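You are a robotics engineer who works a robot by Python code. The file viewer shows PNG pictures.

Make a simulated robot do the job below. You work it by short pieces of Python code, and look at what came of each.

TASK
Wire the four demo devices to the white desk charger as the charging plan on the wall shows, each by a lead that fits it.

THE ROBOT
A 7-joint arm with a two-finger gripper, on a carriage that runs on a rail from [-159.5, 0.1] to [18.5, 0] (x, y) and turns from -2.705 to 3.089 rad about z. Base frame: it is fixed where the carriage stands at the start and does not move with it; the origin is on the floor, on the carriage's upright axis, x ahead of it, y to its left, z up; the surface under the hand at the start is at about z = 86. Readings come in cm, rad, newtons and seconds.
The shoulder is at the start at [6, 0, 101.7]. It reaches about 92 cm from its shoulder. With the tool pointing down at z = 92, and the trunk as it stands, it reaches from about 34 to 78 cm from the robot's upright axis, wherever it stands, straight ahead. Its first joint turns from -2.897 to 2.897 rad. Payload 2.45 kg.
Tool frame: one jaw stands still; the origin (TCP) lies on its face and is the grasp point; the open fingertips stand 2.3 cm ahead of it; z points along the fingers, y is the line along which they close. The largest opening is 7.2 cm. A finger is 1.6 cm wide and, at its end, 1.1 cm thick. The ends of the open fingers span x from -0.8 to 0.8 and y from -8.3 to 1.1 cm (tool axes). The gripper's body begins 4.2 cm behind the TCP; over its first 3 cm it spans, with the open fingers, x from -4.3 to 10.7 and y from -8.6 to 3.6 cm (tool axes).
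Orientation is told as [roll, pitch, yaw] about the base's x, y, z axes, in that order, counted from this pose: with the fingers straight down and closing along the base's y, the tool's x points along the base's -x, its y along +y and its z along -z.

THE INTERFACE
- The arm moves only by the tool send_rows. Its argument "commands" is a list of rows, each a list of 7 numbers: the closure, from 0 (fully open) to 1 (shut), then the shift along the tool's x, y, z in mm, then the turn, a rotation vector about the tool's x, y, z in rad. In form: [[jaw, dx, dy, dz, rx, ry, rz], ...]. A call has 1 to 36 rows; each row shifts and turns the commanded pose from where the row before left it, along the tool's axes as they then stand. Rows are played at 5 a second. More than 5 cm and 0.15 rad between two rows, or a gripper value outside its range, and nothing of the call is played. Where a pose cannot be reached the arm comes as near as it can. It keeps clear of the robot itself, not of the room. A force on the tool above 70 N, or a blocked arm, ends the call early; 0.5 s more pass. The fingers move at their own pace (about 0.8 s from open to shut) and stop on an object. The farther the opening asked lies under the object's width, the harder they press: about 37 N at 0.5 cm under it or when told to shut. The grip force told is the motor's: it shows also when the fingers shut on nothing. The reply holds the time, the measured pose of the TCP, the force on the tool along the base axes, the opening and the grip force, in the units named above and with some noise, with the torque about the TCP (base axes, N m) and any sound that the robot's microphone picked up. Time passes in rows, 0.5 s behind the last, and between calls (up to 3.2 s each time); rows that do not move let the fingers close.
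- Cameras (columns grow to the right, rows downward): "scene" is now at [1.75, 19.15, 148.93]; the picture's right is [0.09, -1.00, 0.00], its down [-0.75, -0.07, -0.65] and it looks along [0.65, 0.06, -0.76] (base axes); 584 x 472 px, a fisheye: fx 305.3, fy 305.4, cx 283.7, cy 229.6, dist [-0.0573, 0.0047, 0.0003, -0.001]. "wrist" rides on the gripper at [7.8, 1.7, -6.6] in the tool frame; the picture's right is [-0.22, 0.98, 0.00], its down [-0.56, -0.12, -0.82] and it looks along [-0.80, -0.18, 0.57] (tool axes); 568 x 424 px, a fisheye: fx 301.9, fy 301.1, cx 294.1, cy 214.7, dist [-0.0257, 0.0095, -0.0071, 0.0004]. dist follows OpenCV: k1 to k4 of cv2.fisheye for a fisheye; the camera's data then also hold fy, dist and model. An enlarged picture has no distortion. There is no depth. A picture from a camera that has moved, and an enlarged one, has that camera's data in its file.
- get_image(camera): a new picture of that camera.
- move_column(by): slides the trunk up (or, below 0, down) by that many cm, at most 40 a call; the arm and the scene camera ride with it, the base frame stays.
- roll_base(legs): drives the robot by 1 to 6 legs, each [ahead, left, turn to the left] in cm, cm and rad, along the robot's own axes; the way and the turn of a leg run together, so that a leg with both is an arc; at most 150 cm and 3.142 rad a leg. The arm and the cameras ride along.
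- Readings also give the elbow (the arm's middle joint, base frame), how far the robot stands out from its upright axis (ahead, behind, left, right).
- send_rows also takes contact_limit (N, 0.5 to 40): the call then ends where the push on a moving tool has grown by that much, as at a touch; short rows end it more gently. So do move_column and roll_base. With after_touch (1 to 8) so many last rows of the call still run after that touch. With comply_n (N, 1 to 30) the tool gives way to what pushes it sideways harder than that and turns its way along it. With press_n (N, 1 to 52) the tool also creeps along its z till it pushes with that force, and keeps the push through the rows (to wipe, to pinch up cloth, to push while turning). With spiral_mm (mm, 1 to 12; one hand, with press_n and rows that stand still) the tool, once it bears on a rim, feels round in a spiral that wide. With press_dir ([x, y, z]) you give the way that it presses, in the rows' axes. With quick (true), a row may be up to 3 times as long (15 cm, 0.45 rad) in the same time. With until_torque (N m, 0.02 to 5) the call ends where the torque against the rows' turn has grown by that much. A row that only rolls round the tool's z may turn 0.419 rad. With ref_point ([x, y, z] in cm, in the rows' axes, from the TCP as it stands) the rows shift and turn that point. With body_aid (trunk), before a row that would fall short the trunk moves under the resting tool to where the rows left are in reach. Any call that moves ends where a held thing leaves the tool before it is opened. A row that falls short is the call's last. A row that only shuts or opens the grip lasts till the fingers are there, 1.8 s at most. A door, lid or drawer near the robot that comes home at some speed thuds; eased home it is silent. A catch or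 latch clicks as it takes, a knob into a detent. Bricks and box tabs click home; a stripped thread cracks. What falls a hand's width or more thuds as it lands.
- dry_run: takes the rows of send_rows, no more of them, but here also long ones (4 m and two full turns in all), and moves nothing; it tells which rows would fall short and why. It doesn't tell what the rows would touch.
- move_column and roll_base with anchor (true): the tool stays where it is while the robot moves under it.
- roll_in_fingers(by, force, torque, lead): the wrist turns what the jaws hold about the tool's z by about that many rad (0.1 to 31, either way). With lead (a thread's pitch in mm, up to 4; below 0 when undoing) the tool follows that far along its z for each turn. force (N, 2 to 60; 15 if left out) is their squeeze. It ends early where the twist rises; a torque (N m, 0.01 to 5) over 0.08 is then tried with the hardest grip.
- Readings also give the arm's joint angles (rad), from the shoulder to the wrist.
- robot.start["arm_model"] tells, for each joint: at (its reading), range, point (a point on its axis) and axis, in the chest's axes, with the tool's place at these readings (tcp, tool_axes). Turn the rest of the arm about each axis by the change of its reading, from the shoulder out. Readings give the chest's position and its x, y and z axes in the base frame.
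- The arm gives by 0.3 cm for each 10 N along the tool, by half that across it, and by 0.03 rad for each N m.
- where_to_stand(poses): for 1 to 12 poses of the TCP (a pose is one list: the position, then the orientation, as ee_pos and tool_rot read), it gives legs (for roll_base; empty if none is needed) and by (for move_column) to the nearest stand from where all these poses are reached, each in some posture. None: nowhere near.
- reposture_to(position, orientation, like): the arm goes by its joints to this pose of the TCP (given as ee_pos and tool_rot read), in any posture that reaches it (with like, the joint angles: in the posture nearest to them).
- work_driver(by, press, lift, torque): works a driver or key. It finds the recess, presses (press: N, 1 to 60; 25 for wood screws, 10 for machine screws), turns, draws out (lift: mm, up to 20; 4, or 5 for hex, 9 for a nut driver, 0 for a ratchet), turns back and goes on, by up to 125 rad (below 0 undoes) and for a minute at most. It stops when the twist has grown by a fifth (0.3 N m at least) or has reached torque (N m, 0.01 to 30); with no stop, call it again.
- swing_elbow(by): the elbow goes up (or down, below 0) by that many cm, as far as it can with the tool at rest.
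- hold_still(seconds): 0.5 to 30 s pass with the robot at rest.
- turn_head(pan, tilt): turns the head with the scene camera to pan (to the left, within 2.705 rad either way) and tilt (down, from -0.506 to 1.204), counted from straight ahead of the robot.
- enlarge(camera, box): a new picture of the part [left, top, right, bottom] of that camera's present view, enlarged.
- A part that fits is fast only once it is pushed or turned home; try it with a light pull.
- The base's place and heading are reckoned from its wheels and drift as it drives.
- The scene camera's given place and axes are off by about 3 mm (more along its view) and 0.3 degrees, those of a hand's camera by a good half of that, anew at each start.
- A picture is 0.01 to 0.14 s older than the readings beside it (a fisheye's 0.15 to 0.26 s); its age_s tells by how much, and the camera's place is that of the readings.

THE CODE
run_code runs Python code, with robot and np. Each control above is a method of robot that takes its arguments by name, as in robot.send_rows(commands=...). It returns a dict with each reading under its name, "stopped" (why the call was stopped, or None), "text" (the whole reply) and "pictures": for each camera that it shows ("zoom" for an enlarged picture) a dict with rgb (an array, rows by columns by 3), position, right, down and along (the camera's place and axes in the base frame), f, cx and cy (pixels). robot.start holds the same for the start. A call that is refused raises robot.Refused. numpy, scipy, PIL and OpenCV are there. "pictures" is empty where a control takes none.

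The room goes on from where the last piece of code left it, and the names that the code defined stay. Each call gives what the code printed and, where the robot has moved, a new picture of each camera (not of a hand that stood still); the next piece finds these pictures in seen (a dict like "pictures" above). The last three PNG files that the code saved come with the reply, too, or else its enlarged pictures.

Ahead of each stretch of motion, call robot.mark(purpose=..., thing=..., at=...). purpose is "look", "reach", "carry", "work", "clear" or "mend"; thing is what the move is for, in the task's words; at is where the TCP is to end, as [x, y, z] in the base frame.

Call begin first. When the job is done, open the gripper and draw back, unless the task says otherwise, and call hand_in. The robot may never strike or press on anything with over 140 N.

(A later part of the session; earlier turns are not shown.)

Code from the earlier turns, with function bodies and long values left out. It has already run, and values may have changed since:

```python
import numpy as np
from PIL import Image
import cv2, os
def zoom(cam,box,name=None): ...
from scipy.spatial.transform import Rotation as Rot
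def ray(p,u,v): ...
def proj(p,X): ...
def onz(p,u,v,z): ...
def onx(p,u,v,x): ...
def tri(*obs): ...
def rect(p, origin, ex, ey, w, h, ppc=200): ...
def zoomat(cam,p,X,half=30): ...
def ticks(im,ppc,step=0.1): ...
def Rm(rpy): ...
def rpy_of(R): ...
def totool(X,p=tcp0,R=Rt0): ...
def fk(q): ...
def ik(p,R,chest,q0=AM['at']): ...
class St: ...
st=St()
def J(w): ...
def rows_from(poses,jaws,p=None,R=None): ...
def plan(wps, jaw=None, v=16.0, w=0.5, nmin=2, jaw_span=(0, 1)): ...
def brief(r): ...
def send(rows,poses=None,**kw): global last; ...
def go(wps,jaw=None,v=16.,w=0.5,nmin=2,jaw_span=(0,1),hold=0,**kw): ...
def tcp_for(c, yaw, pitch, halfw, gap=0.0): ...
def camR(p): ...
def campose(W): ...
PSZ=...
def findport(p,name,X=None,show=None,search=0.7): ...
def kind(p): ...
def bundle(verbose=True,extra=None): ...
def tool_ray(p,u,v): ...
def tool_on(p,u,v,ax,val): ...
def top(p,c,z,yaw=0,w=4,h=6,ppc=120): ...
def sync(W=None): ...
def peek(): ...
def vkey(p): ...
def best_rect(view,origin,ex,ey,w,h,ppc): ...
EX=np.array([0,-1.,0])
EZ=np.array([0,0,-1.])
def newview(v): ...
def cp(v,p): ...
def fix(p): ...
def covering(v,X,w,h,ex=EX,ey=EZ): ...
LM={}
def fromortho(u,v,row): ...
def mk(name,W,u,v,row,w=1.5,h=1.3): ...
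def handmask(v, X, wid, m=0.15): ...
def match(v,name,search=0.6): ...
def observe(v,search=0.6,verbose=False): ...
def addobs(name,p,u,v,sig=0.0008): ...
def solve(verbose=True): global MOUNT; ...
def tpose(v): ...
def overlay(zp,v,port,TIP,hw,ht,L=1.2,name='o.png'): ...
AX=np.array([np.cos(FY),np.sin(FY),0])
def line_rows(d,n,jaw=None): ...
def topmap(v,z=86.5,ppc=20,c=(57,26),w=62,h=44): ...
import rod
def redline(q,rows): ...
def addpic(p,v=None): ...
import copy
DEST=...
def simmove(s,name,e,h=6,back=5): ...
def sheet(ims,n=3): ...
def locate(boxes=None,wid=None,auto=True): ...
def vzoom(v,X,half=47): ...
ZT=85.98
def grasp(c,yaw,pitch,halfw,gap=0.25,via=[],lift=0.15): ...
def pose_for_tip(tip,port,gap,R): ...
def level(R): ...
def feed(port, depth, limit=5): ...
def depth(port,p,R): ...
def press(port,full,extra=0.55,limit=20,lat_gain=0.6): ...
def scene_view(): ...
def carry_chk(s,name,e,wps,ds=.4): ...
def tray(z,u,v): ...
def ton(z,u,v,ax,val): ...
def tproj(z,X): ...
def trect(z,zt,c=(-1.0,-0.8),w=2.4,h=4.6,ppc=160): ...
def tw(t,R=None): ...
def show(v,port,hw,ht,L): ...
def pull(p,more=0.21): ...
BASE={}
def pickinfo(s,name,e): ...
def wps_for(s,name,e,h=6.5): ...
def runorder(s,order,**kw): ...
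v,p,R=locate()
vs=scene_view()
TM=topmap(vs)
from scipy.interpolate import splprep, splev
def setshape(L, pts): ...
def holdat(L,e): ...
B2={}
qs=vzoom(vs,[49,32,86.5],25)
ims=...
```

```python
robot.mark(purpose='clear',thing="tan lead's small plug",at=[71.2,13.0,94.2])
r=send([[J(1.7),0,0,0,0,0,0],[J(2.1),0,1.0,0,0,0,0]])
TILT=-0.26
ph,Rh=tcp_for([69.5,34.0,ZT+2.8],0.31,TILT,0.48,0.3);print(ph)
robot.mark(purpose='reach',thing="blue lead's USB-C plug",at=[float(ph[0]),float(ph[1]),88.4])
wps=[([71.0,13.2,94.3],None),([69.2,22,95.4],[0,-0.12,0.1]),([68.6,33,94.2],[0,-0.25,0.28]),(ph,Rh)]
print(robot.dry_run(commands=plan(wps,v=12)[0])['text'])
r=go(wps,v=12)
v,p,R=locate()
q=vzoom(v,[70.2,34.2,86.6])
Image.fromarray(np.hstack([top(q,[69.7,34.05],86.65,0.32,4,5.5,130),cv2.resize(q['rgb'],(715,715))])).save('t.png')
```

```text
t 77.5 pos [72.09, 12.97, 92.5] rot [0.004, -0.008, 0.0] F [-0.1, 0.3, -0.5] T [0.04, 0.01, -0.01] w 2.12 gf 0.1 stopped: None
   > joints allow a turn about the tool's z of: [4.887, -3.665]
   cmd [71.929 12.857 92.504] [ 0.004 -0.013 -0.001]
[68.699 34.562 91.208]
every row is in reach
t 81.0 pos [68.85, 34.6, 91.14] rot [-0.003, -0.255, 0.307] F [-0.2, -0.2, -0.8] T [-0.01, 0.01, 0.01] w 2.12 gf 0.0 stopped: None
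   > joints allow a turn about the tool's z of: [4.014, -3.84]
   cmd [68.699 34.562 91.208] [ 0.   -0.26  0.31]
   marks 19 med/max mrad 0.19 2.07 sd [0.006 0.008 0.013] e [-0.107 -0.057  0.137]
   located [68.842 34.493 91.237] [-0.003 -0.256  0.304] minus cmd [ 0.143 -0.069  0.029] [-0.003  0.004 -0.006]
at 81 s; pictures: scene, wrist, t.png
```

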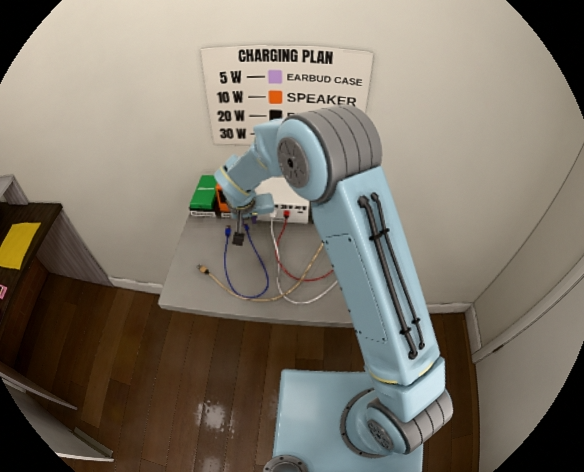

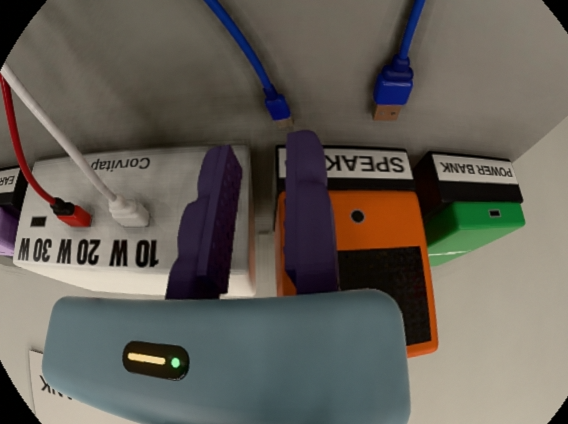

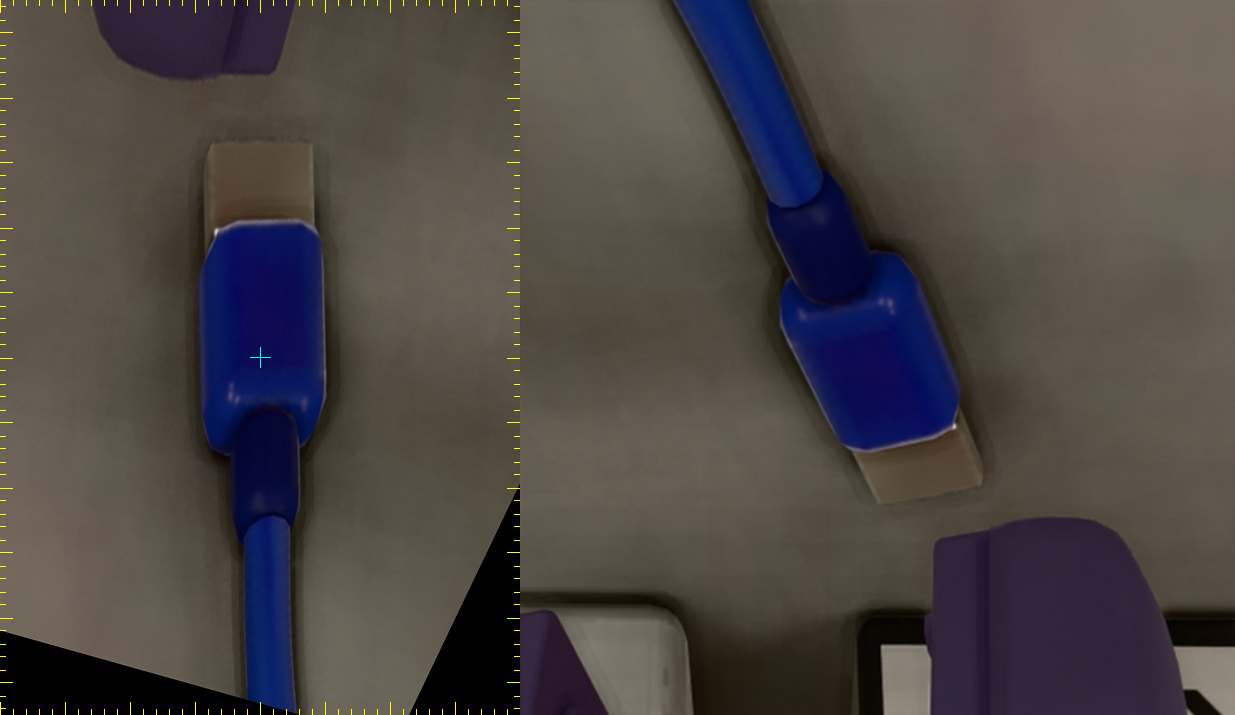

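```python
st.p,st.R=p.copy(),R.copy()
r=grasp([69.8,34.06],0.305,TILT,0.48,gap=0.27)
v,p,R=locate()
zw=zoom('wrist',[225,115,320,210]);v['pics'].append(zw);q=cp(v,zw)
c=p+R@[0,-0.58,2.1];print('finger end middle',c)
Image.fromarray(np.hstack([top(q,c,86.62,rpy_of(R)[2],3,4.6,160),cv2.resize(zw['rgb'],(736,736))])).save('t.png')
```

```text
t 84.2 pos [69.11, 34.59, 88.33] rot [-0.003, -0.256, 0.313] F [-0.2, -0.7, -0.4] T [-0.03, 0.0, -0.02] w 0.82 gf 37.4 stopped: None
   > joints allow a turn about the tool's z of: [4.014, -3.84]
   > a touch in row 10; it went on from row 15
   cmd [69.041 34.502 88.083] [ 0.    -0.26   0.305]
   marks 14 med/max mrad 0.32 1.81 sd [0.007 0.009 0.017] e [-0.16  -0.111 -0.057]
   located [68.967 34.487 88.476] [-0.002 -0.256  0.312] minus cmd [-0.074 -0.016  0.393] [-0.002  0.004  0.007]
finger end middle [69.651 34.094 86.445]
at 84 s; pictures: scene, wrist, t.png
```

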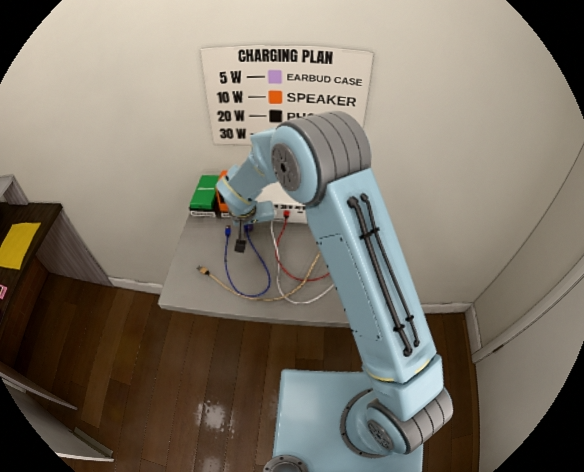

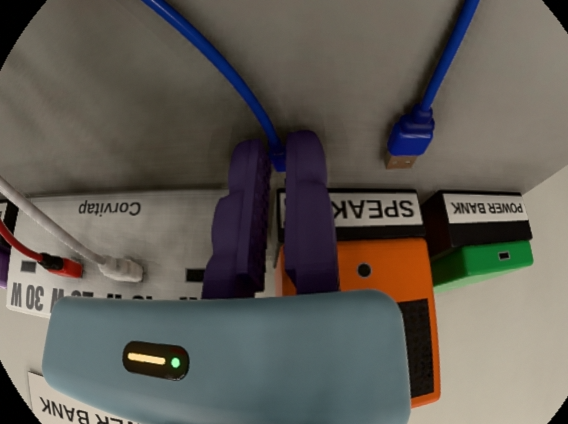

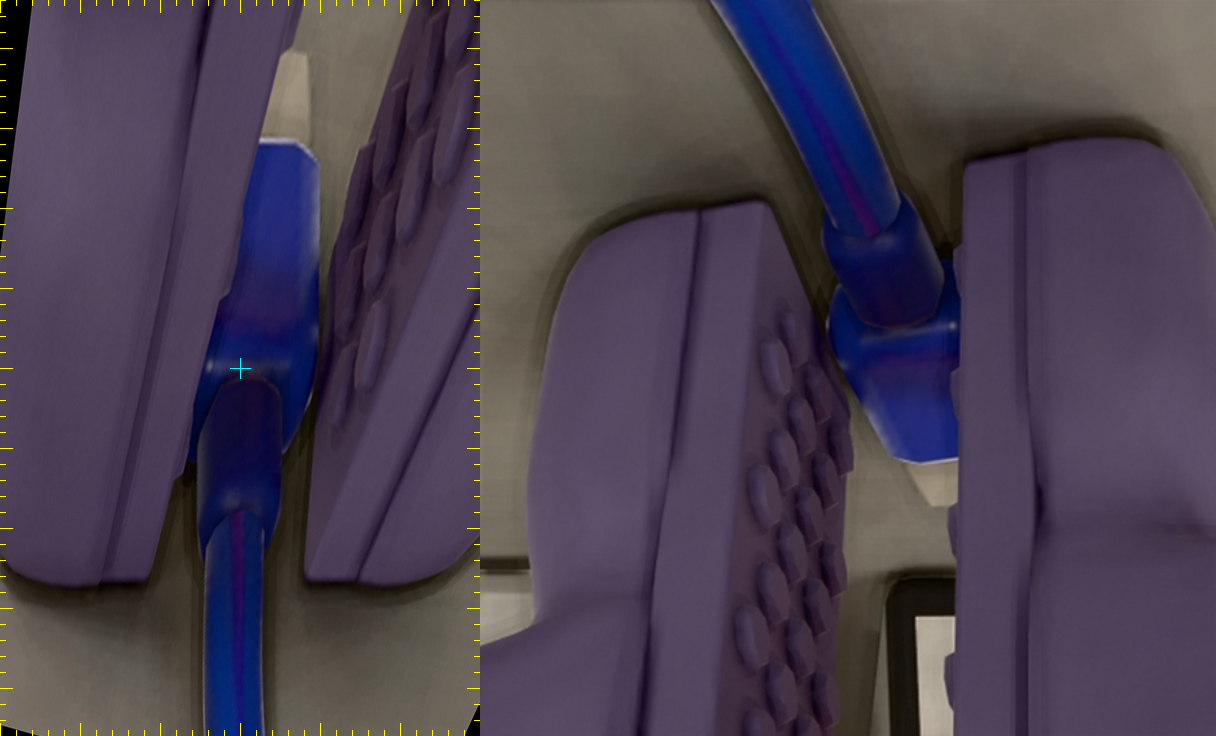

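```python
st.p,st.R=p.copy(),R.copy()
yw=rpy_of(R)[2];fw=np.array([np.cos(yw),np.sin(yw),0])
Xt=c+fw*1.945;Xt[2]=86.515;TIP=R.T@(Xt-p);TIP[1]=-0.585;print(TIP)
RI=level(R);pt=pose_for_tip(TIP,'pb',0.5,RI);print(pt);pit=rpy_of(R)[1]
robot.mark(purpose='carry',thing="blue lead's USB-C plug to the power bank",at=[float(x) for x in pt+[1.2,0,0]])
wps=[tw([70.9,35.4,89.8],[0,pit,0.27]),tw([70.8,42,92.0],[0,pit,0.12]),tw([71.6,47,91.4],[0,pit,0.01]),(pt,RI)]
print(robot.dry_run(commands=plan(wps,v=10)[0])['text'])
r=go(wps,v=10)
v,p,R=locate()
def overlay2(v,port,hw,ht,L,name='o.png'):
    # plug drawn level in the room, whatever the hand's lean
    zp=zoom('wrist',[235,125,330,220]);v['pics'].append(zp);q=cp(v,zp);p,R=tpose(v);im=cv2.resize(zp['rgb'],None,fx=1.5,fy=1.5,interpolation=cv2.INTER_CUBIC)
    def poly(P,c): cv2.polylines(im,[(((proj(q,P)+.5)*1.5-.5)*16).astype(np.int32)],True,c,1,cv2.LINE_AA,4)
    w,h=PSZ[port];T=p+R@TIP
    if port=='sp':
        a=np.linspace(0,6.283,24);poly([LM[port]+w/2*(np.cos(t)*EX+np.sin(t)*EZ) for t in a],(0,255,255))
        for l in (0,L): poly([T-l*AX+hw*(np.cos(t)*EX+np.sin(t)*EZ) for t in a],(255,255,0))
    else:
        poly([LM[port]+a*w/2*EX+b*h/2*EZ for a,b in[(-1,-1),(1,-1),(1,1),(-1,1)]],(0,255,255))
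        poly([T-a*AX+b*hw*EX-ht*EZ for a,b in[(0,-1),(0,1),(L,1),(L,-1)]],(255,255,0))
    print('   depth',depth(port,p,R));Image.fromarray(im).save(name)
overlay2(v,'pb',0.41,0.12,0.66)
```

```text
[-1.899 -0.585  2.524]
[70.137 48.13  92.661]
every row is in reach
t 87.1 pos [70.31, 48.36, 92.79] rot [0.002, -0.258, -0.006] F [0.0, 0.2, -0.2] T [-0.01, 0.0, 0.0] w 0.78 gf 37.3 stopped: None
   > joints allow a turn about the tool's z of: [3.316, -3.84]
   cmd [70.137 48.13  92.661] [-0.002 -0.256 -0.002]
   marks 19 med/max mrad 0.23 1.42 sd [0.018 0.006 0.015] e [-0.081 -0.166  0.169]
   located [70.168 48.099 92.749] [ 0.001 -0.26   0.002] minus cmd [ 0.031 -0.031  0.088] [ 0.002 -0.004  0.004]
   depth [-0.457 -0.015  0.098]
at 87 s; pictures: scene, wrist, o.png
```

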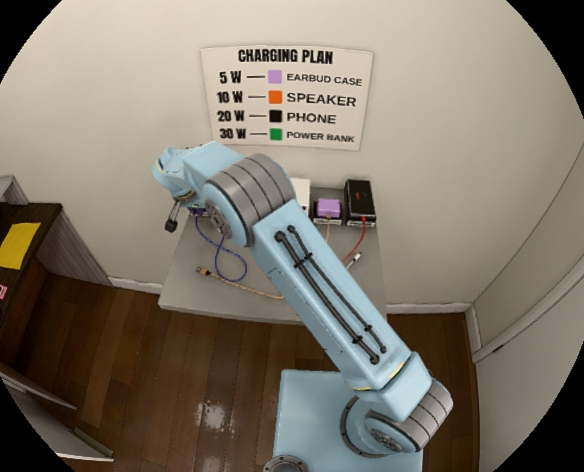

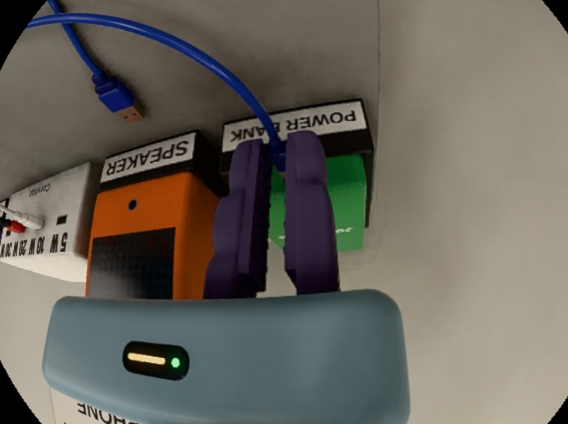

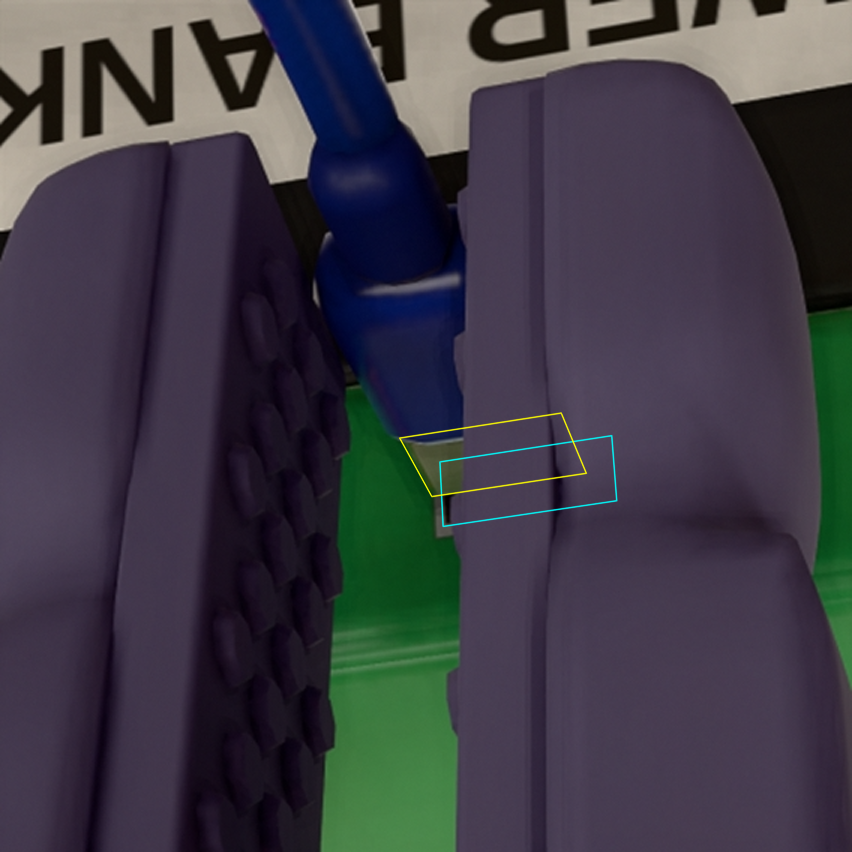

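```python
TIP[1]=-0.575
st.p,st.R=p.copy(),R.copy()
robot.mark(purpose='work',thing="push the blue lead's USB-C plug into the power bank",at=[float(x) for x in p+AX*1.15])
r=feed('pb',0.42,limit=5.5)
v,p,R=locate();overlay2(v,'pb',0.41,0.12,0.66)
```

```text
gap 0.457 lateral [ 0.     0.006 -0.098]
t 88.6 pos [70.47, 48.32, 92.72] rot [0.0, -0.258, -0.006] F [0.6, -0.5, 0.5] T [0.02, 0.03, 0.01] w 0.83 gf 36.7 stopped: stopped in row 5: the force on the tool changed by as much as was asked; the commanded pose now lies on the row's line, as far along as the tool got
   > joints allow a turn about the tool's z of: [3.316, -3.84]
   > stopped in row 5: the force on the tool changed by as much as was asked; the commanded pose now lies on the row's line, as far along as the tool got
   cmd [70.47 48.32 92.72] [ 0.    -0.258 -0.006]
   marks 19 med/max mrad 0.29 1.43 sd [0.018 0.006 0.014] e [-0.07  -0.056 -0.093]
   located [70.461 48.101 92.587] [ 0.    -0.261 -0.005] minus cmd [-0.009 -0.219 -0.133] [ 0.    -0.003  0.001]
   depth [-0.167 -0.021 -0.062]
at 89 s; pictures: scene, wrist, o.png
```

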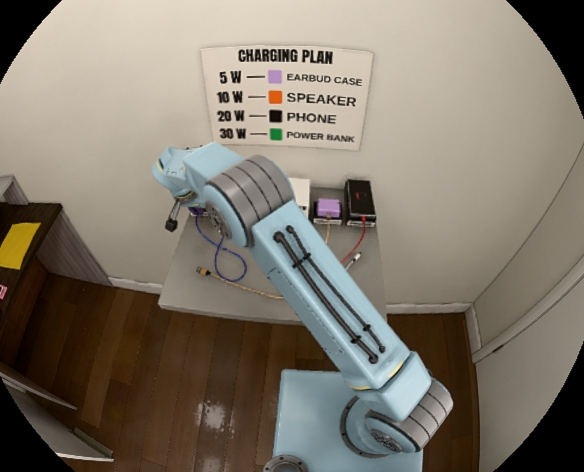

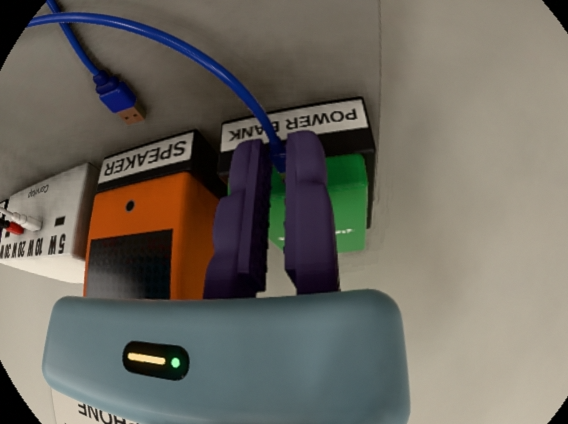

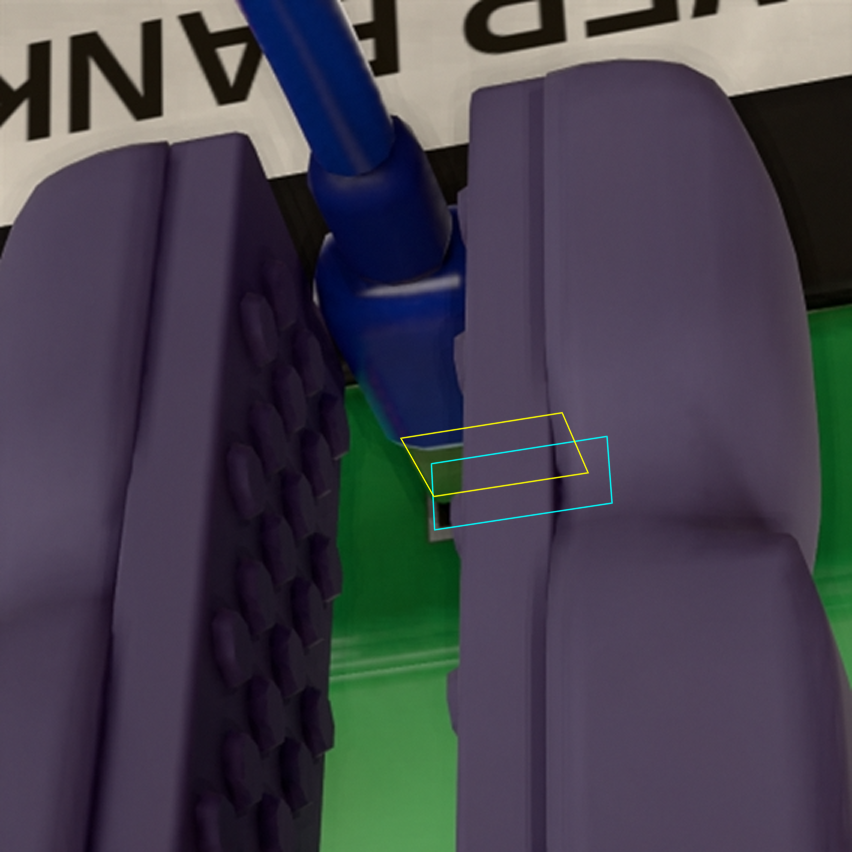

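```python
TIP=TIP+R.T@np.array([0,0,0.035])
st.p,st.R=p.copy(),R.copy()
d=depth('pb',p,R);lat=-(d-(d@AX)*AX);print(d)
r=send(line_rows(lat+[0,0,0.01]+AX*0.04,1)+line_rows(AX*0.56,8),contact_limit=6)
v,p,R=locate();overlay2(v,'pb',0.41,0.12,0.66)
```

```text
[-0.167 -0.021 -0.027]
t 91.0 pos [70.75, 48.49, 92.62] rot [0.002, -0.254, -0.002] F [0.3, 0.5, -0.1] T [-0.01, 0.04, -0.02] w 0.8 gf 36.1 stopped: stopped in row 9: the force on the tool changed by as much as was asked; the commanded pose now lies on the row's line, as far along as the tool got
   > joints allow a turn about the tool's z of: [3.316, -3.84]
   > stopped in row 9: the force on the tool changed by as much as was asked; the commanded pose now lies on the row's line, as far along as the tool got
   cmd [70.75 48.49 92.62] [ 0.002 -0.254 -0.002]
   marks 19 med/max mrad 0.26 1.44 sd [0.017 0.006 0.014] e [-0.101 -0.158 -0.038]
   located [70.795 48.176 92.608] [ 0.001 -0.255 -0.005] minus cmd [ 0.045 -0.314 -0.012] [-0.001 -0.001 -0.003]
   depth [ 0.157  0.055 -0.02 ]
at 91 s; pictures: scene, wrist, o.png
```

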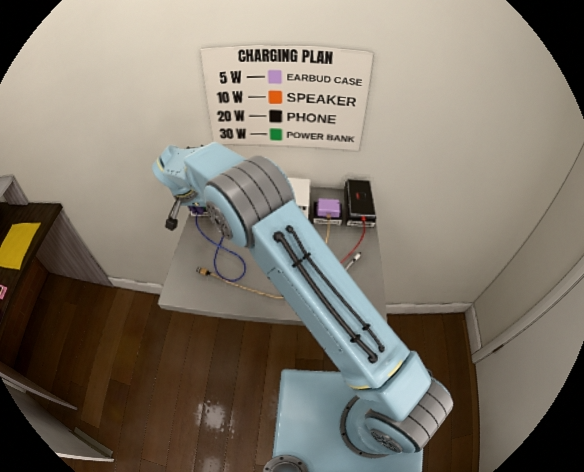

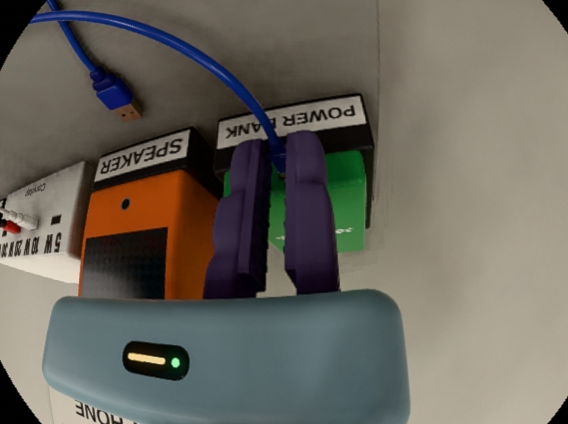

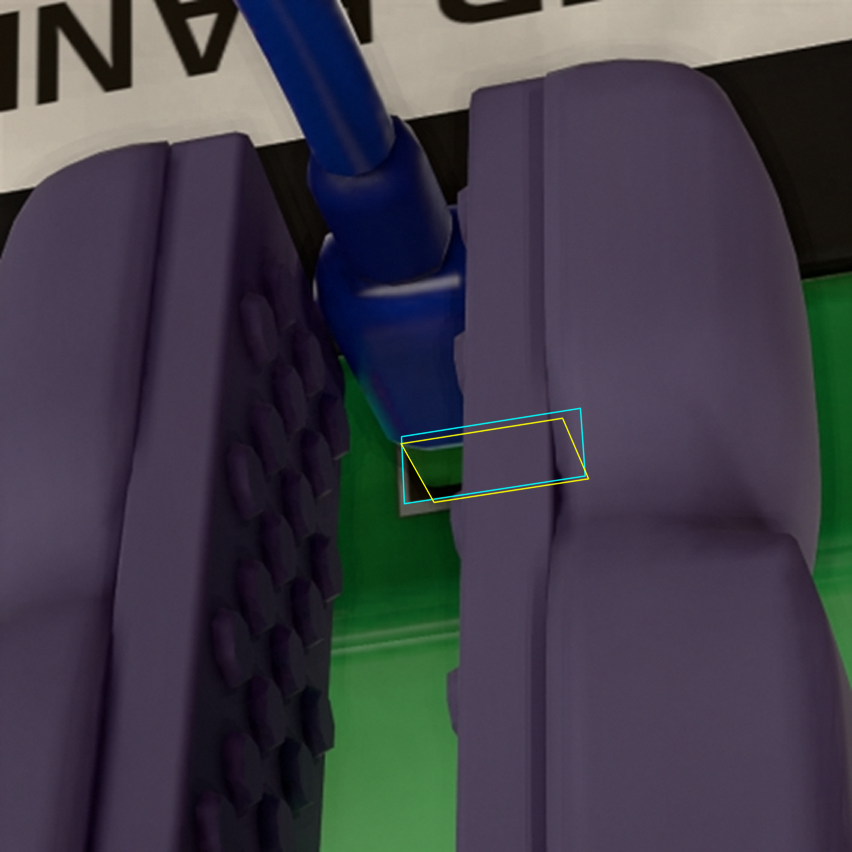

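```python
st.p,st.R=p.copy(),R.copy()
r=press('pb',0.69,extra=0.55,limit=19,lat_gain=0.8)
v,p,R=locate();overlay2(v,'pb',0.41,0.12,0.66)
```

```text
t 93.3 pos [71.31, 48.36, 92.72] rot [0.002, -0.248, -0.007] F [-11.1, -1.4, -0.5] T [-0.05, 0.25, -0.06] w 0.83 gf 36.9 stopped: None
   > joints allow a turn about the tool's z of: [3.316, -3.84]
   > heard: snap
   cmd [71.879 48.129 92.624] [ 0.001 -0.255 -0.005]
   marks 22 med/max mrad 0.28 1.44 sd [0.01  0.005 0.012] e [ 0.031 -0.242  0.058]
   located [71.321 48.131 92.616] [ 0.003 -0.252 -0.005] minus cmd [-0.558  0.002 -0.008] [ 0.002  0.004 -0.   ]
   depth [ 0.675  0.014 -0.022]
at 93 s; pictures: scene, wrist, o.png
```

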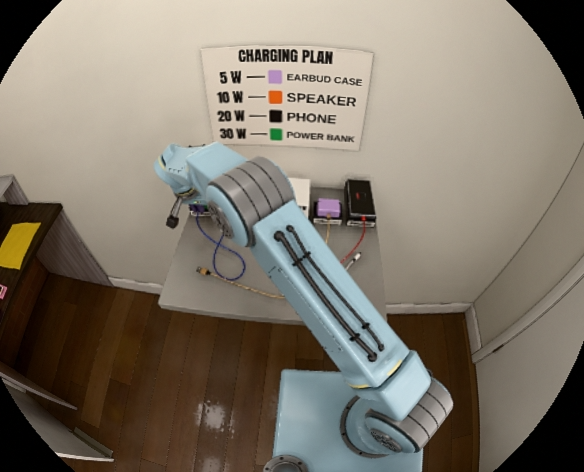

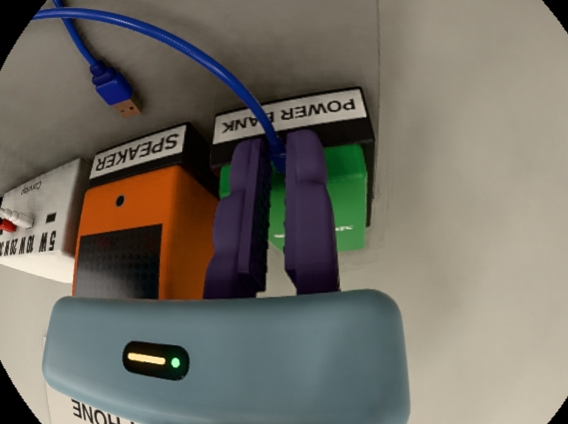

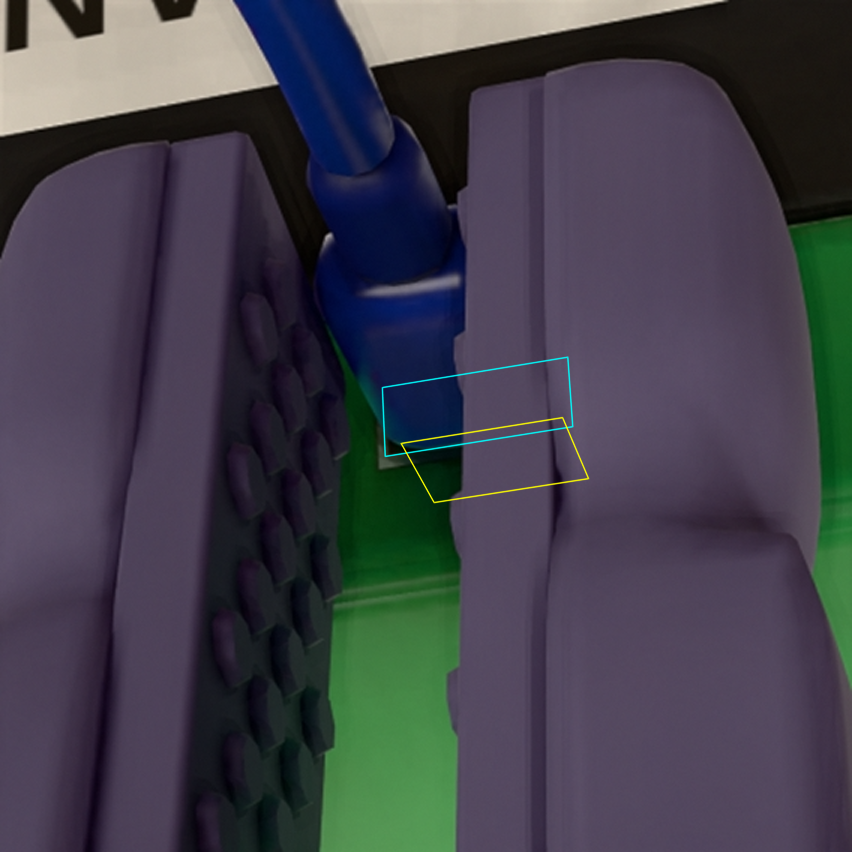

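```python
robot.mark(purpose='work',thing="light pull on the blue lead's USB-C plug",at=[float(x) for x in p])
r=pull(p,0.22)
v,p,R=locate();print('depth',depth('pb',p,R))
vs=scene_view();TM=topmap(vs)
Image.fromarray(TM).save('top.png')
q=vzoom(v,[68.5,39.3,86.8])
Image.fromarray(np.hstack([top(q,[68.0,39.3],86.85,0.0,5,5.5,130),cv2.resize(q['rgb'],(715,715))])).save('t.png')
```

```text
t 94.4 pos [71.26, 48.32, 92.69] rot [0.004, -0.265, -0.002] F [5.5, 4.6, -0.3] T [0.08, -0.11, 0.1] w 0.82 gf 36.8 stopped: None
   > mean force: [4.74, 4.68, -0.58]
   > joints allow a turn about the tool's z of: [3.316, -3.84]
   cmd [71.101 48.131 92.624] [ 0.001 -0.255 -0.005]
   marks 21 med/max mrad 0.29 1.44 sd [0.009 0.005 0.012] e [-0.097 -0.055  0.001]
   located [71.287 48.104 92.581] [ 0.005 -0.266 -0.001] minus cmd [ 0.186 -0.026 -0.042] [ 0.004 -0.011  0.004]
depth [ 0.672  0.004 -0.021]
at 94 s; pictures: scene, wrist, top.png, t.png
```

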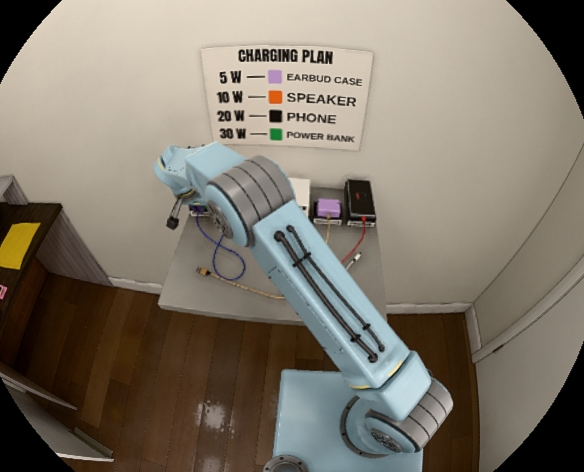

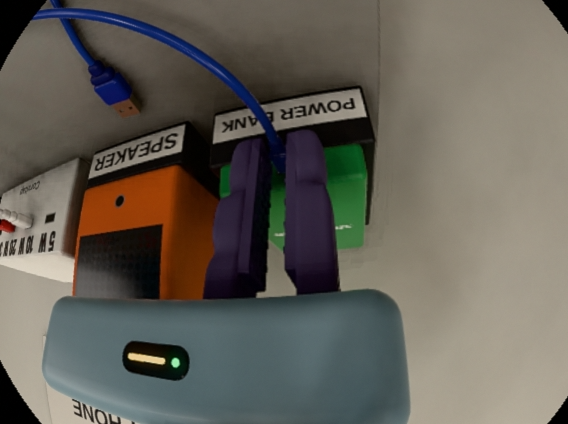

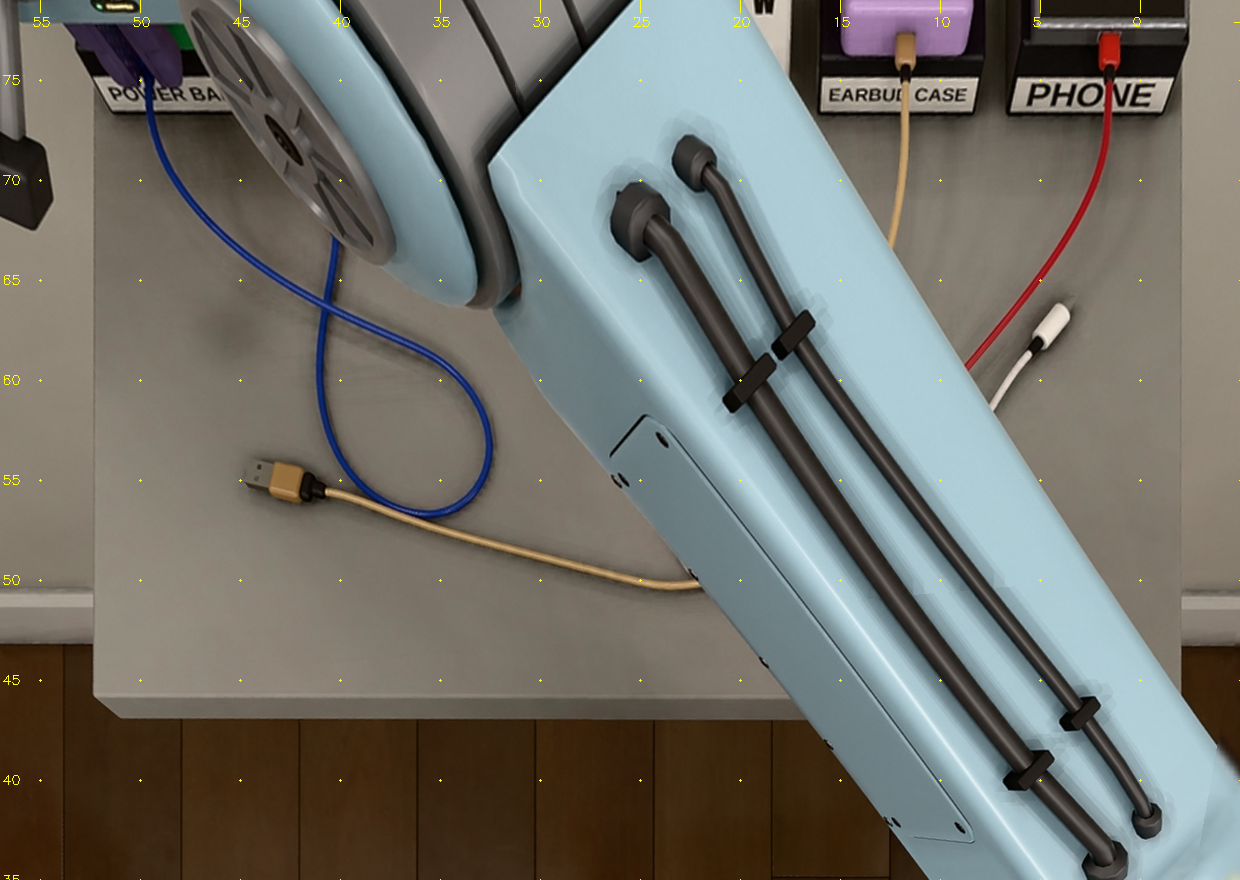

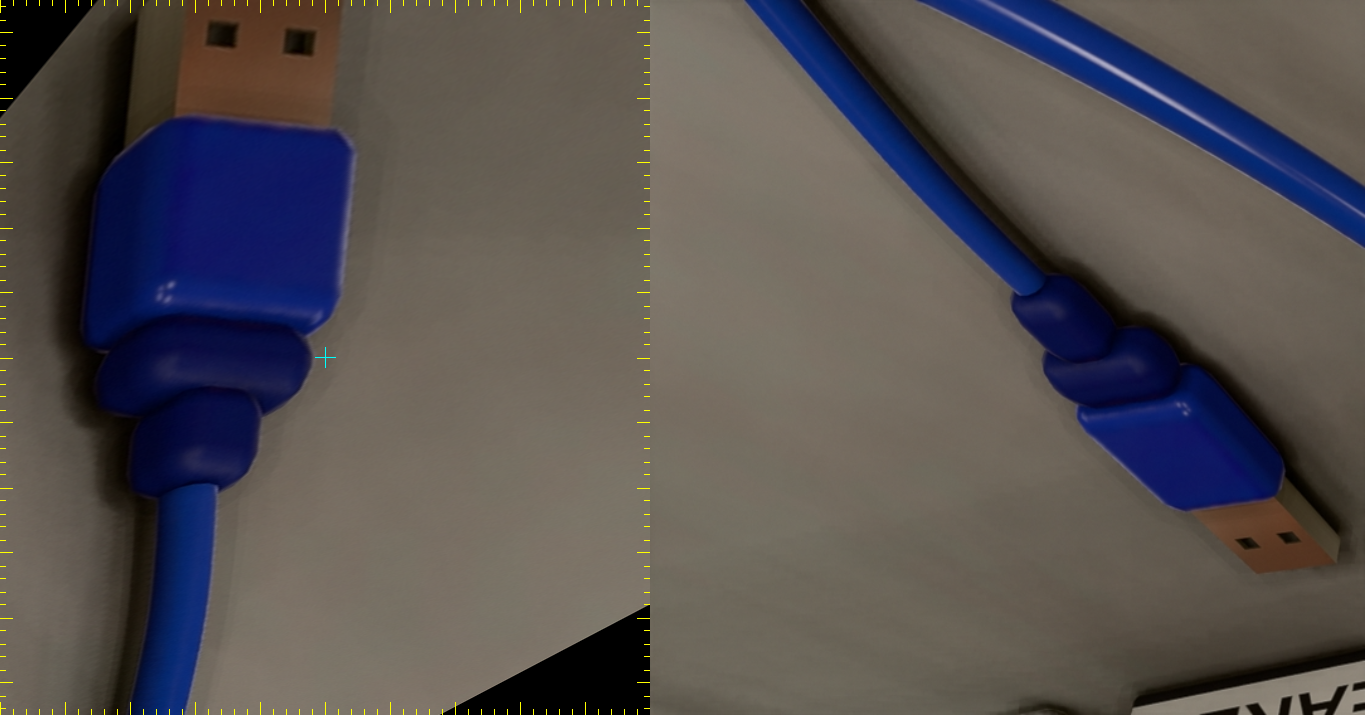

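```python
B3={}
for mu,muc in ((.6,.4),(.9,.8)):
    s=copy.deepcopy(B2[.55]);s.mu=mu;s.muc=muc
    setshape(s.ld['blue'],[(345,158,.23),(338,238,.23),(329,300),(321,360),(321,420),(337,467),(372,497),(420,513),(458,507,.3),(484,478,.6),(490,435,1),(476,390,1.5),(440,358,2),(385,335,2.5),(325,308,3),(265,270,3.4),(205,220,3.8),(165,165,4.1),(151,110,4.2),(149,75,4.27),(149,25,4.27)])
    setshape(s.ld['tan'],[(245,472,.23),(326,491,.23),(380,509),(440,530),(510,550),(580,568),(640,582,.1),(695,584,.4),(745,560,.7),(783,510,1.1),(805,455,1.6),(832,385,2.2),(860,315,2.9),(890,245,3.5),(903,170,4),(906,100,4.2),(907,78,4.27),(907,25,4.27)])
    holdat(s.ld['blue'],1);s.settle(12);B3[mu]=s
ims=[]
def snap(s,t):
    im=cv2.resize(s.draw()[80:],None,fx=.4,fy=.4,interpolation=cv2.INTER_AREA);cv2.putText(im,t,(3,14),0,.5,(255,255,0),1);return im
B4={}
for mu in B3:
    s=copy.deepcopy(B3[mu]);ims.append(snap(s,'now'));pickinfo(s,'blue',0)
    carry_chk(s,'blue',0,[(70.6,38.5,90.3,-.07),(70.3,30,93.4,-.1),(70.8,21,93.2,-.03),(71.8,19.7,92,0),(72.5,19.73,90.7,0),(74.25,19.73,90.7,0)],ds=.45)
    X=s.ld['blue'].nodes();print('blue top',X[X[:,2].argmax()]);ims.append(snap(s,'blue0'));B4[mu]=copy.deepcopy(s);pickinfo(s,'tan',0)
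    carry_chk(s,'tan',0,[(53.5,44.0,91,1.3),(54,41,97.5,1.0),(62,34.5,98,.4),(70,31,93.5,.05),(72.5,30.5,90.7,0),(74.27,30.5,90.7,0)],ds=.45)
    ims.append(snap(s,'tan0'));pickinfo(s,'white',1)
    carry_chk(s,'white',1,[(62.5,2.5,91,-.75),(60,8,97,-.6),(60,22,101,-.2),(66,35,98,0),(71,38,92.5,0),(72.5,38.07,90.7,0),(74,38.07,90.7,0)],ds=.5)
    ims.append(snap(s,'white1'));print()
Image.fromarray(sheet(ims,4)).save('sim.png')
```

```text
blue length 45.5 of 45.3
tan length 44.4 of 45.6
blue length 45.5 of 45.3
tan length 44.4 of 45.6
blue0 tip [71.3 40.6 86.6] yaw -0.07 pitch 0.01 roll 0.00 room 2.32 blue [-5.   4.   3.1]
   least clearance 1.31 red [72.  19.7 91.5]
blue top [58.495 37.202 92.182]
tan0 tip [54.8 44.3 86.6] yaw 1.52 pitch 0.01 roll 0.00 room 3.57 blue [-5.9 -5.2  5.4]
   least clearance 1.38 white [71.9 30.5 91. ]
white1 tip [63.   2.4 86.7] yaw -0.89 pitch 0.02 roll 0.02 room 0.16 red [-2.8  2.4  2.2]
   least clearance 0.59 red [62.9  2.4 88.1]

blue0 tip [71.2 40.5 86.6] yaw -0.05 pitch 0.01 roll 0.00 room 2.37 blue [-5.2  3.9  3. ]
   least clearance 1.31 red [72.  19.7 91.5]
blue top [58.51  37.197 92.294]
tan0 tip [54.8 44.5 86.6] yaw 1.48 pitch 0.01 roll 0.00 room 3.74 blue [-5.9 -5.5  5.6]
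   least clearance 1.38 white [71.8 30.5 91. ]
white1 tip [62.8  2.6 86.7] yaw -0.86 pitch 0.02 roll 0.02 room 0.17 red [-2.5  2.4  2.2]
   least clearance 0.6 red [62.8  2.5 88.1]
at 94 s; pictures: sim.png
```

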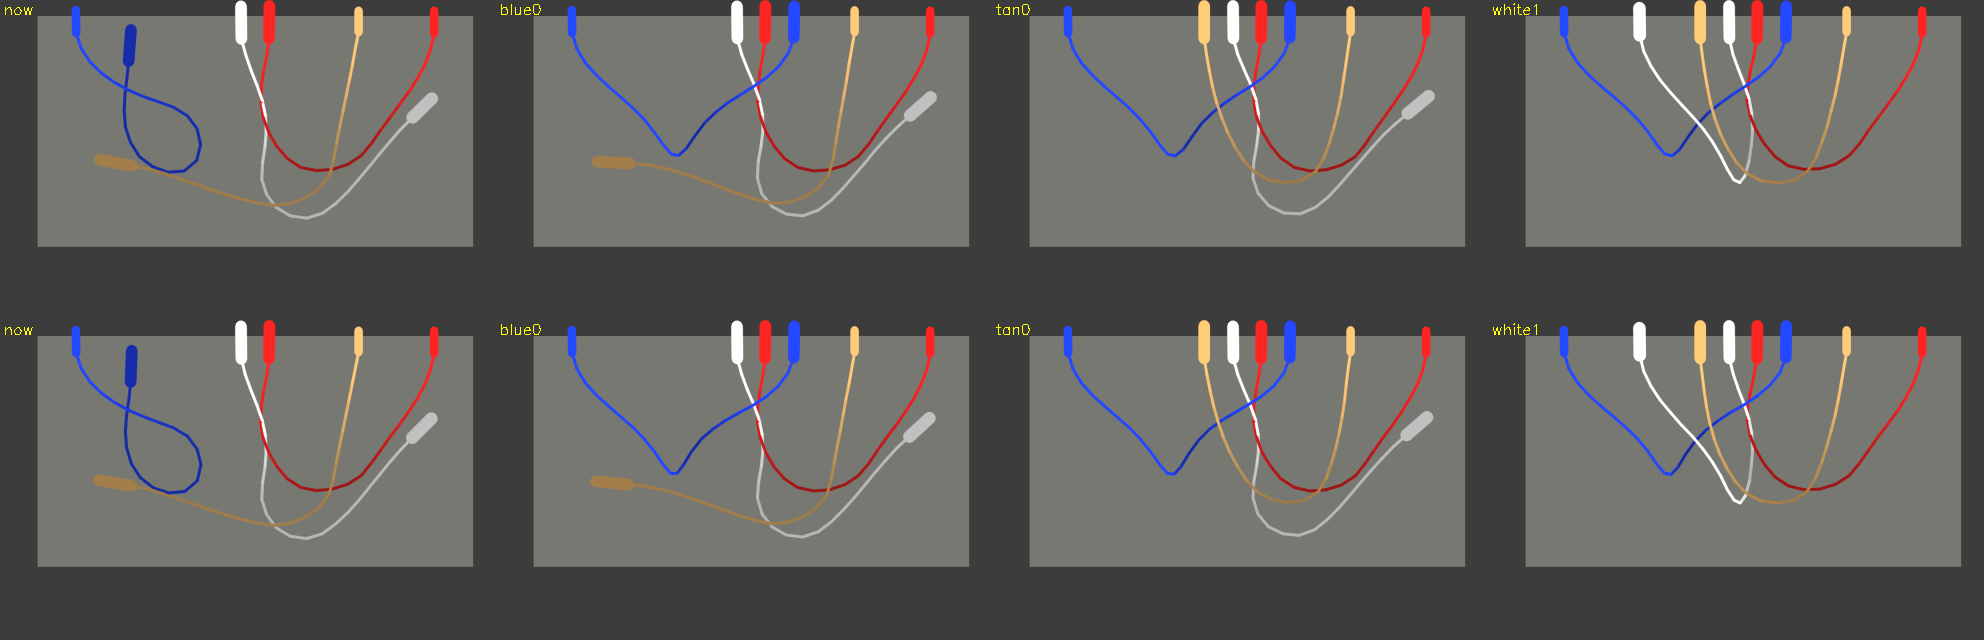

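```python
robot.mark(purpose='clear',thing="blue lead's USB-C plug",at=[70.0,48.2,94.2])
r=send([[J(1.7),0,0,0,0,0,0],[J(2.2),0,1.0,0,0,0,0]])
TA=-0.13
ph,Rh=tcp_for([68.55,39.92,ZT+2.9],-0.07,TA,0.8,0.4);print(ph)
robot.mark(purpose='reach',thing="blue lead's USB-A plug",at=[float(ph[0]),float(ph[1]),88.4])
r=go([([70.0,48.1,94.3],None),([68.5,42.8,94.2],[0,-0.17,-0.05]),(ph,Rh)],jaw=J(2.8),v=10)
v,p,R=locate()
q=vzoom(v,[69.2,39.9,86.8])
Image.fromarray(np.hstack([top(q,[68.7,39.92],86.83,-0.07,4,5.5,130),cv2.resize(q['rgb'],(715,715))])).save('t.png')
```

```text
t 95.9 pos [71.07, 48.4, 92.62] rot [0.005, -0.257, -0.004] F [0.5, 0.2, 0.2] T [0.01, -0.04, -0.02] w 2.19 gf 0.0 stopped: None
   > joints allow a turn about the tool's z of: [3.316, -3.84]
   cmd [71.101 48.231 92.624] [ 0.001 -0.255 -0.005]
[68.337 41.138 91.264]
t 98.5 pos [68.36, 41.18, 91.18] rot [0.0, -0.127, -0.067] F [0.3, -0.7, -0.2] T [-0.02, -0.01, -0.02] w 2.85 gf 0.0 stopped: None
   > joints allow a turn about the tool's z of: [4.014, -4.014]
   cmd [68.337 41.138 91.264] [ 0.   -0.13 -0.07]
   marks 14 med/max mrad 0.38 0.91 sd [0.01  0.007 0.018] e [-0.128 -0.125  0.051]
   located [68.274 41.054 91.24 ] [ 0.002 -0.13  -0.068] minus cmd [-0.062 -0.083 -0.024] [0.002 0.    0.002]
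at 99 s; pictures: scene, wrist, t.png
```

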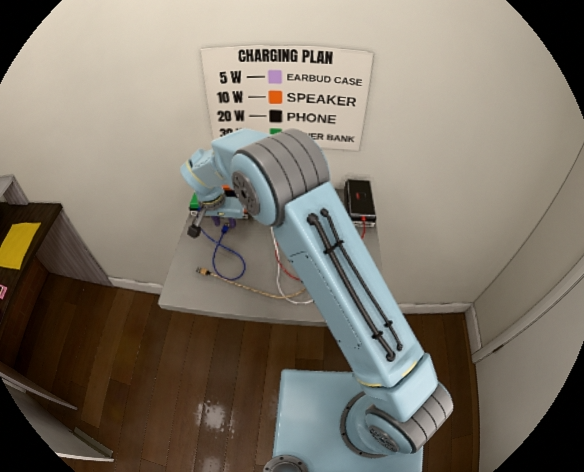

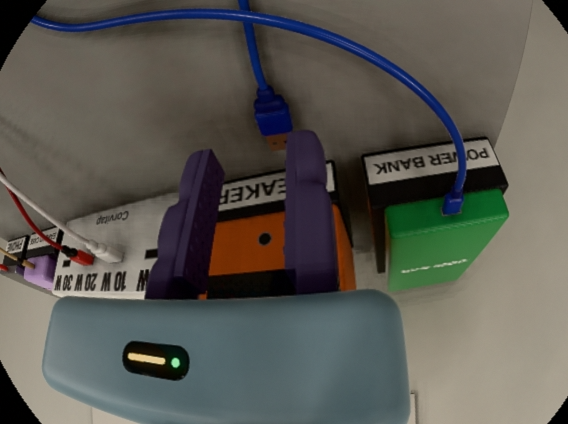

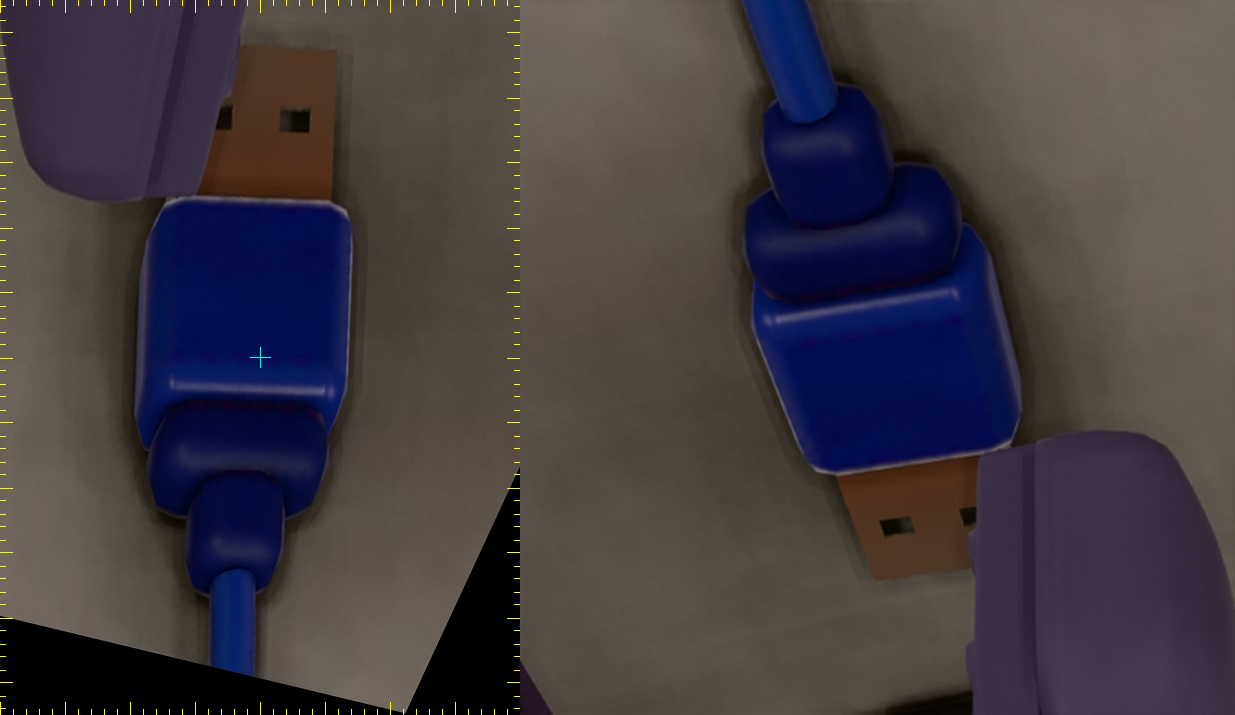

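```python
st.p,st.R=p.copy(),R.copy()
r=grasp([68.88,39.99],-0.10,TA,0.8,gap=0.3)
v,p,R=locate()
zw=zoom('wrist',[225,115,320,210]);v['pics'].append(zw);q=cp(v,zw)
c=p+R@[0,-0.9,2.1];print('finger end middle',c)
Image.fromarray(np.hstack([top(q,c+0.8*(R@[-1,0,0])*[1,1,0],86.83,rpy_of(R)[2],3,4.6,160),cv2.resize(zw['rgb'],(736,736))])).save('t.png')
```

```text
t 102.6 pos [68.93, 41.36, 88.36] rot [0.002, -0.136, -0.097] F [0.0, 0.1, -1.2] T [-0.01, 0.01, 0.0] w 1.49 gf 37.2 stopped: None
   > joints allow a turn about the tool's z of: [4.014, -4.014]
   > a touch in row 13; it went on from row 15
   cmd [68.68  40.985 88.039] [ 0.   -0.13 -0.1 ]
   marks 7 med/max mrad 0.57 0.7 sd [0.022 0.017 0.026] e [-0.071 -0.153  0.07 ]
   located [68.841 41.033 88.418] [ 0.002 -0.138 -0.099] minus cmd [0.161 0.048 0.379] [ 0.002 -0.008  0.001]
finger end middle [69.04  40.114 86.336]
at 103 s; pictures: scene, wrist, t.png
```

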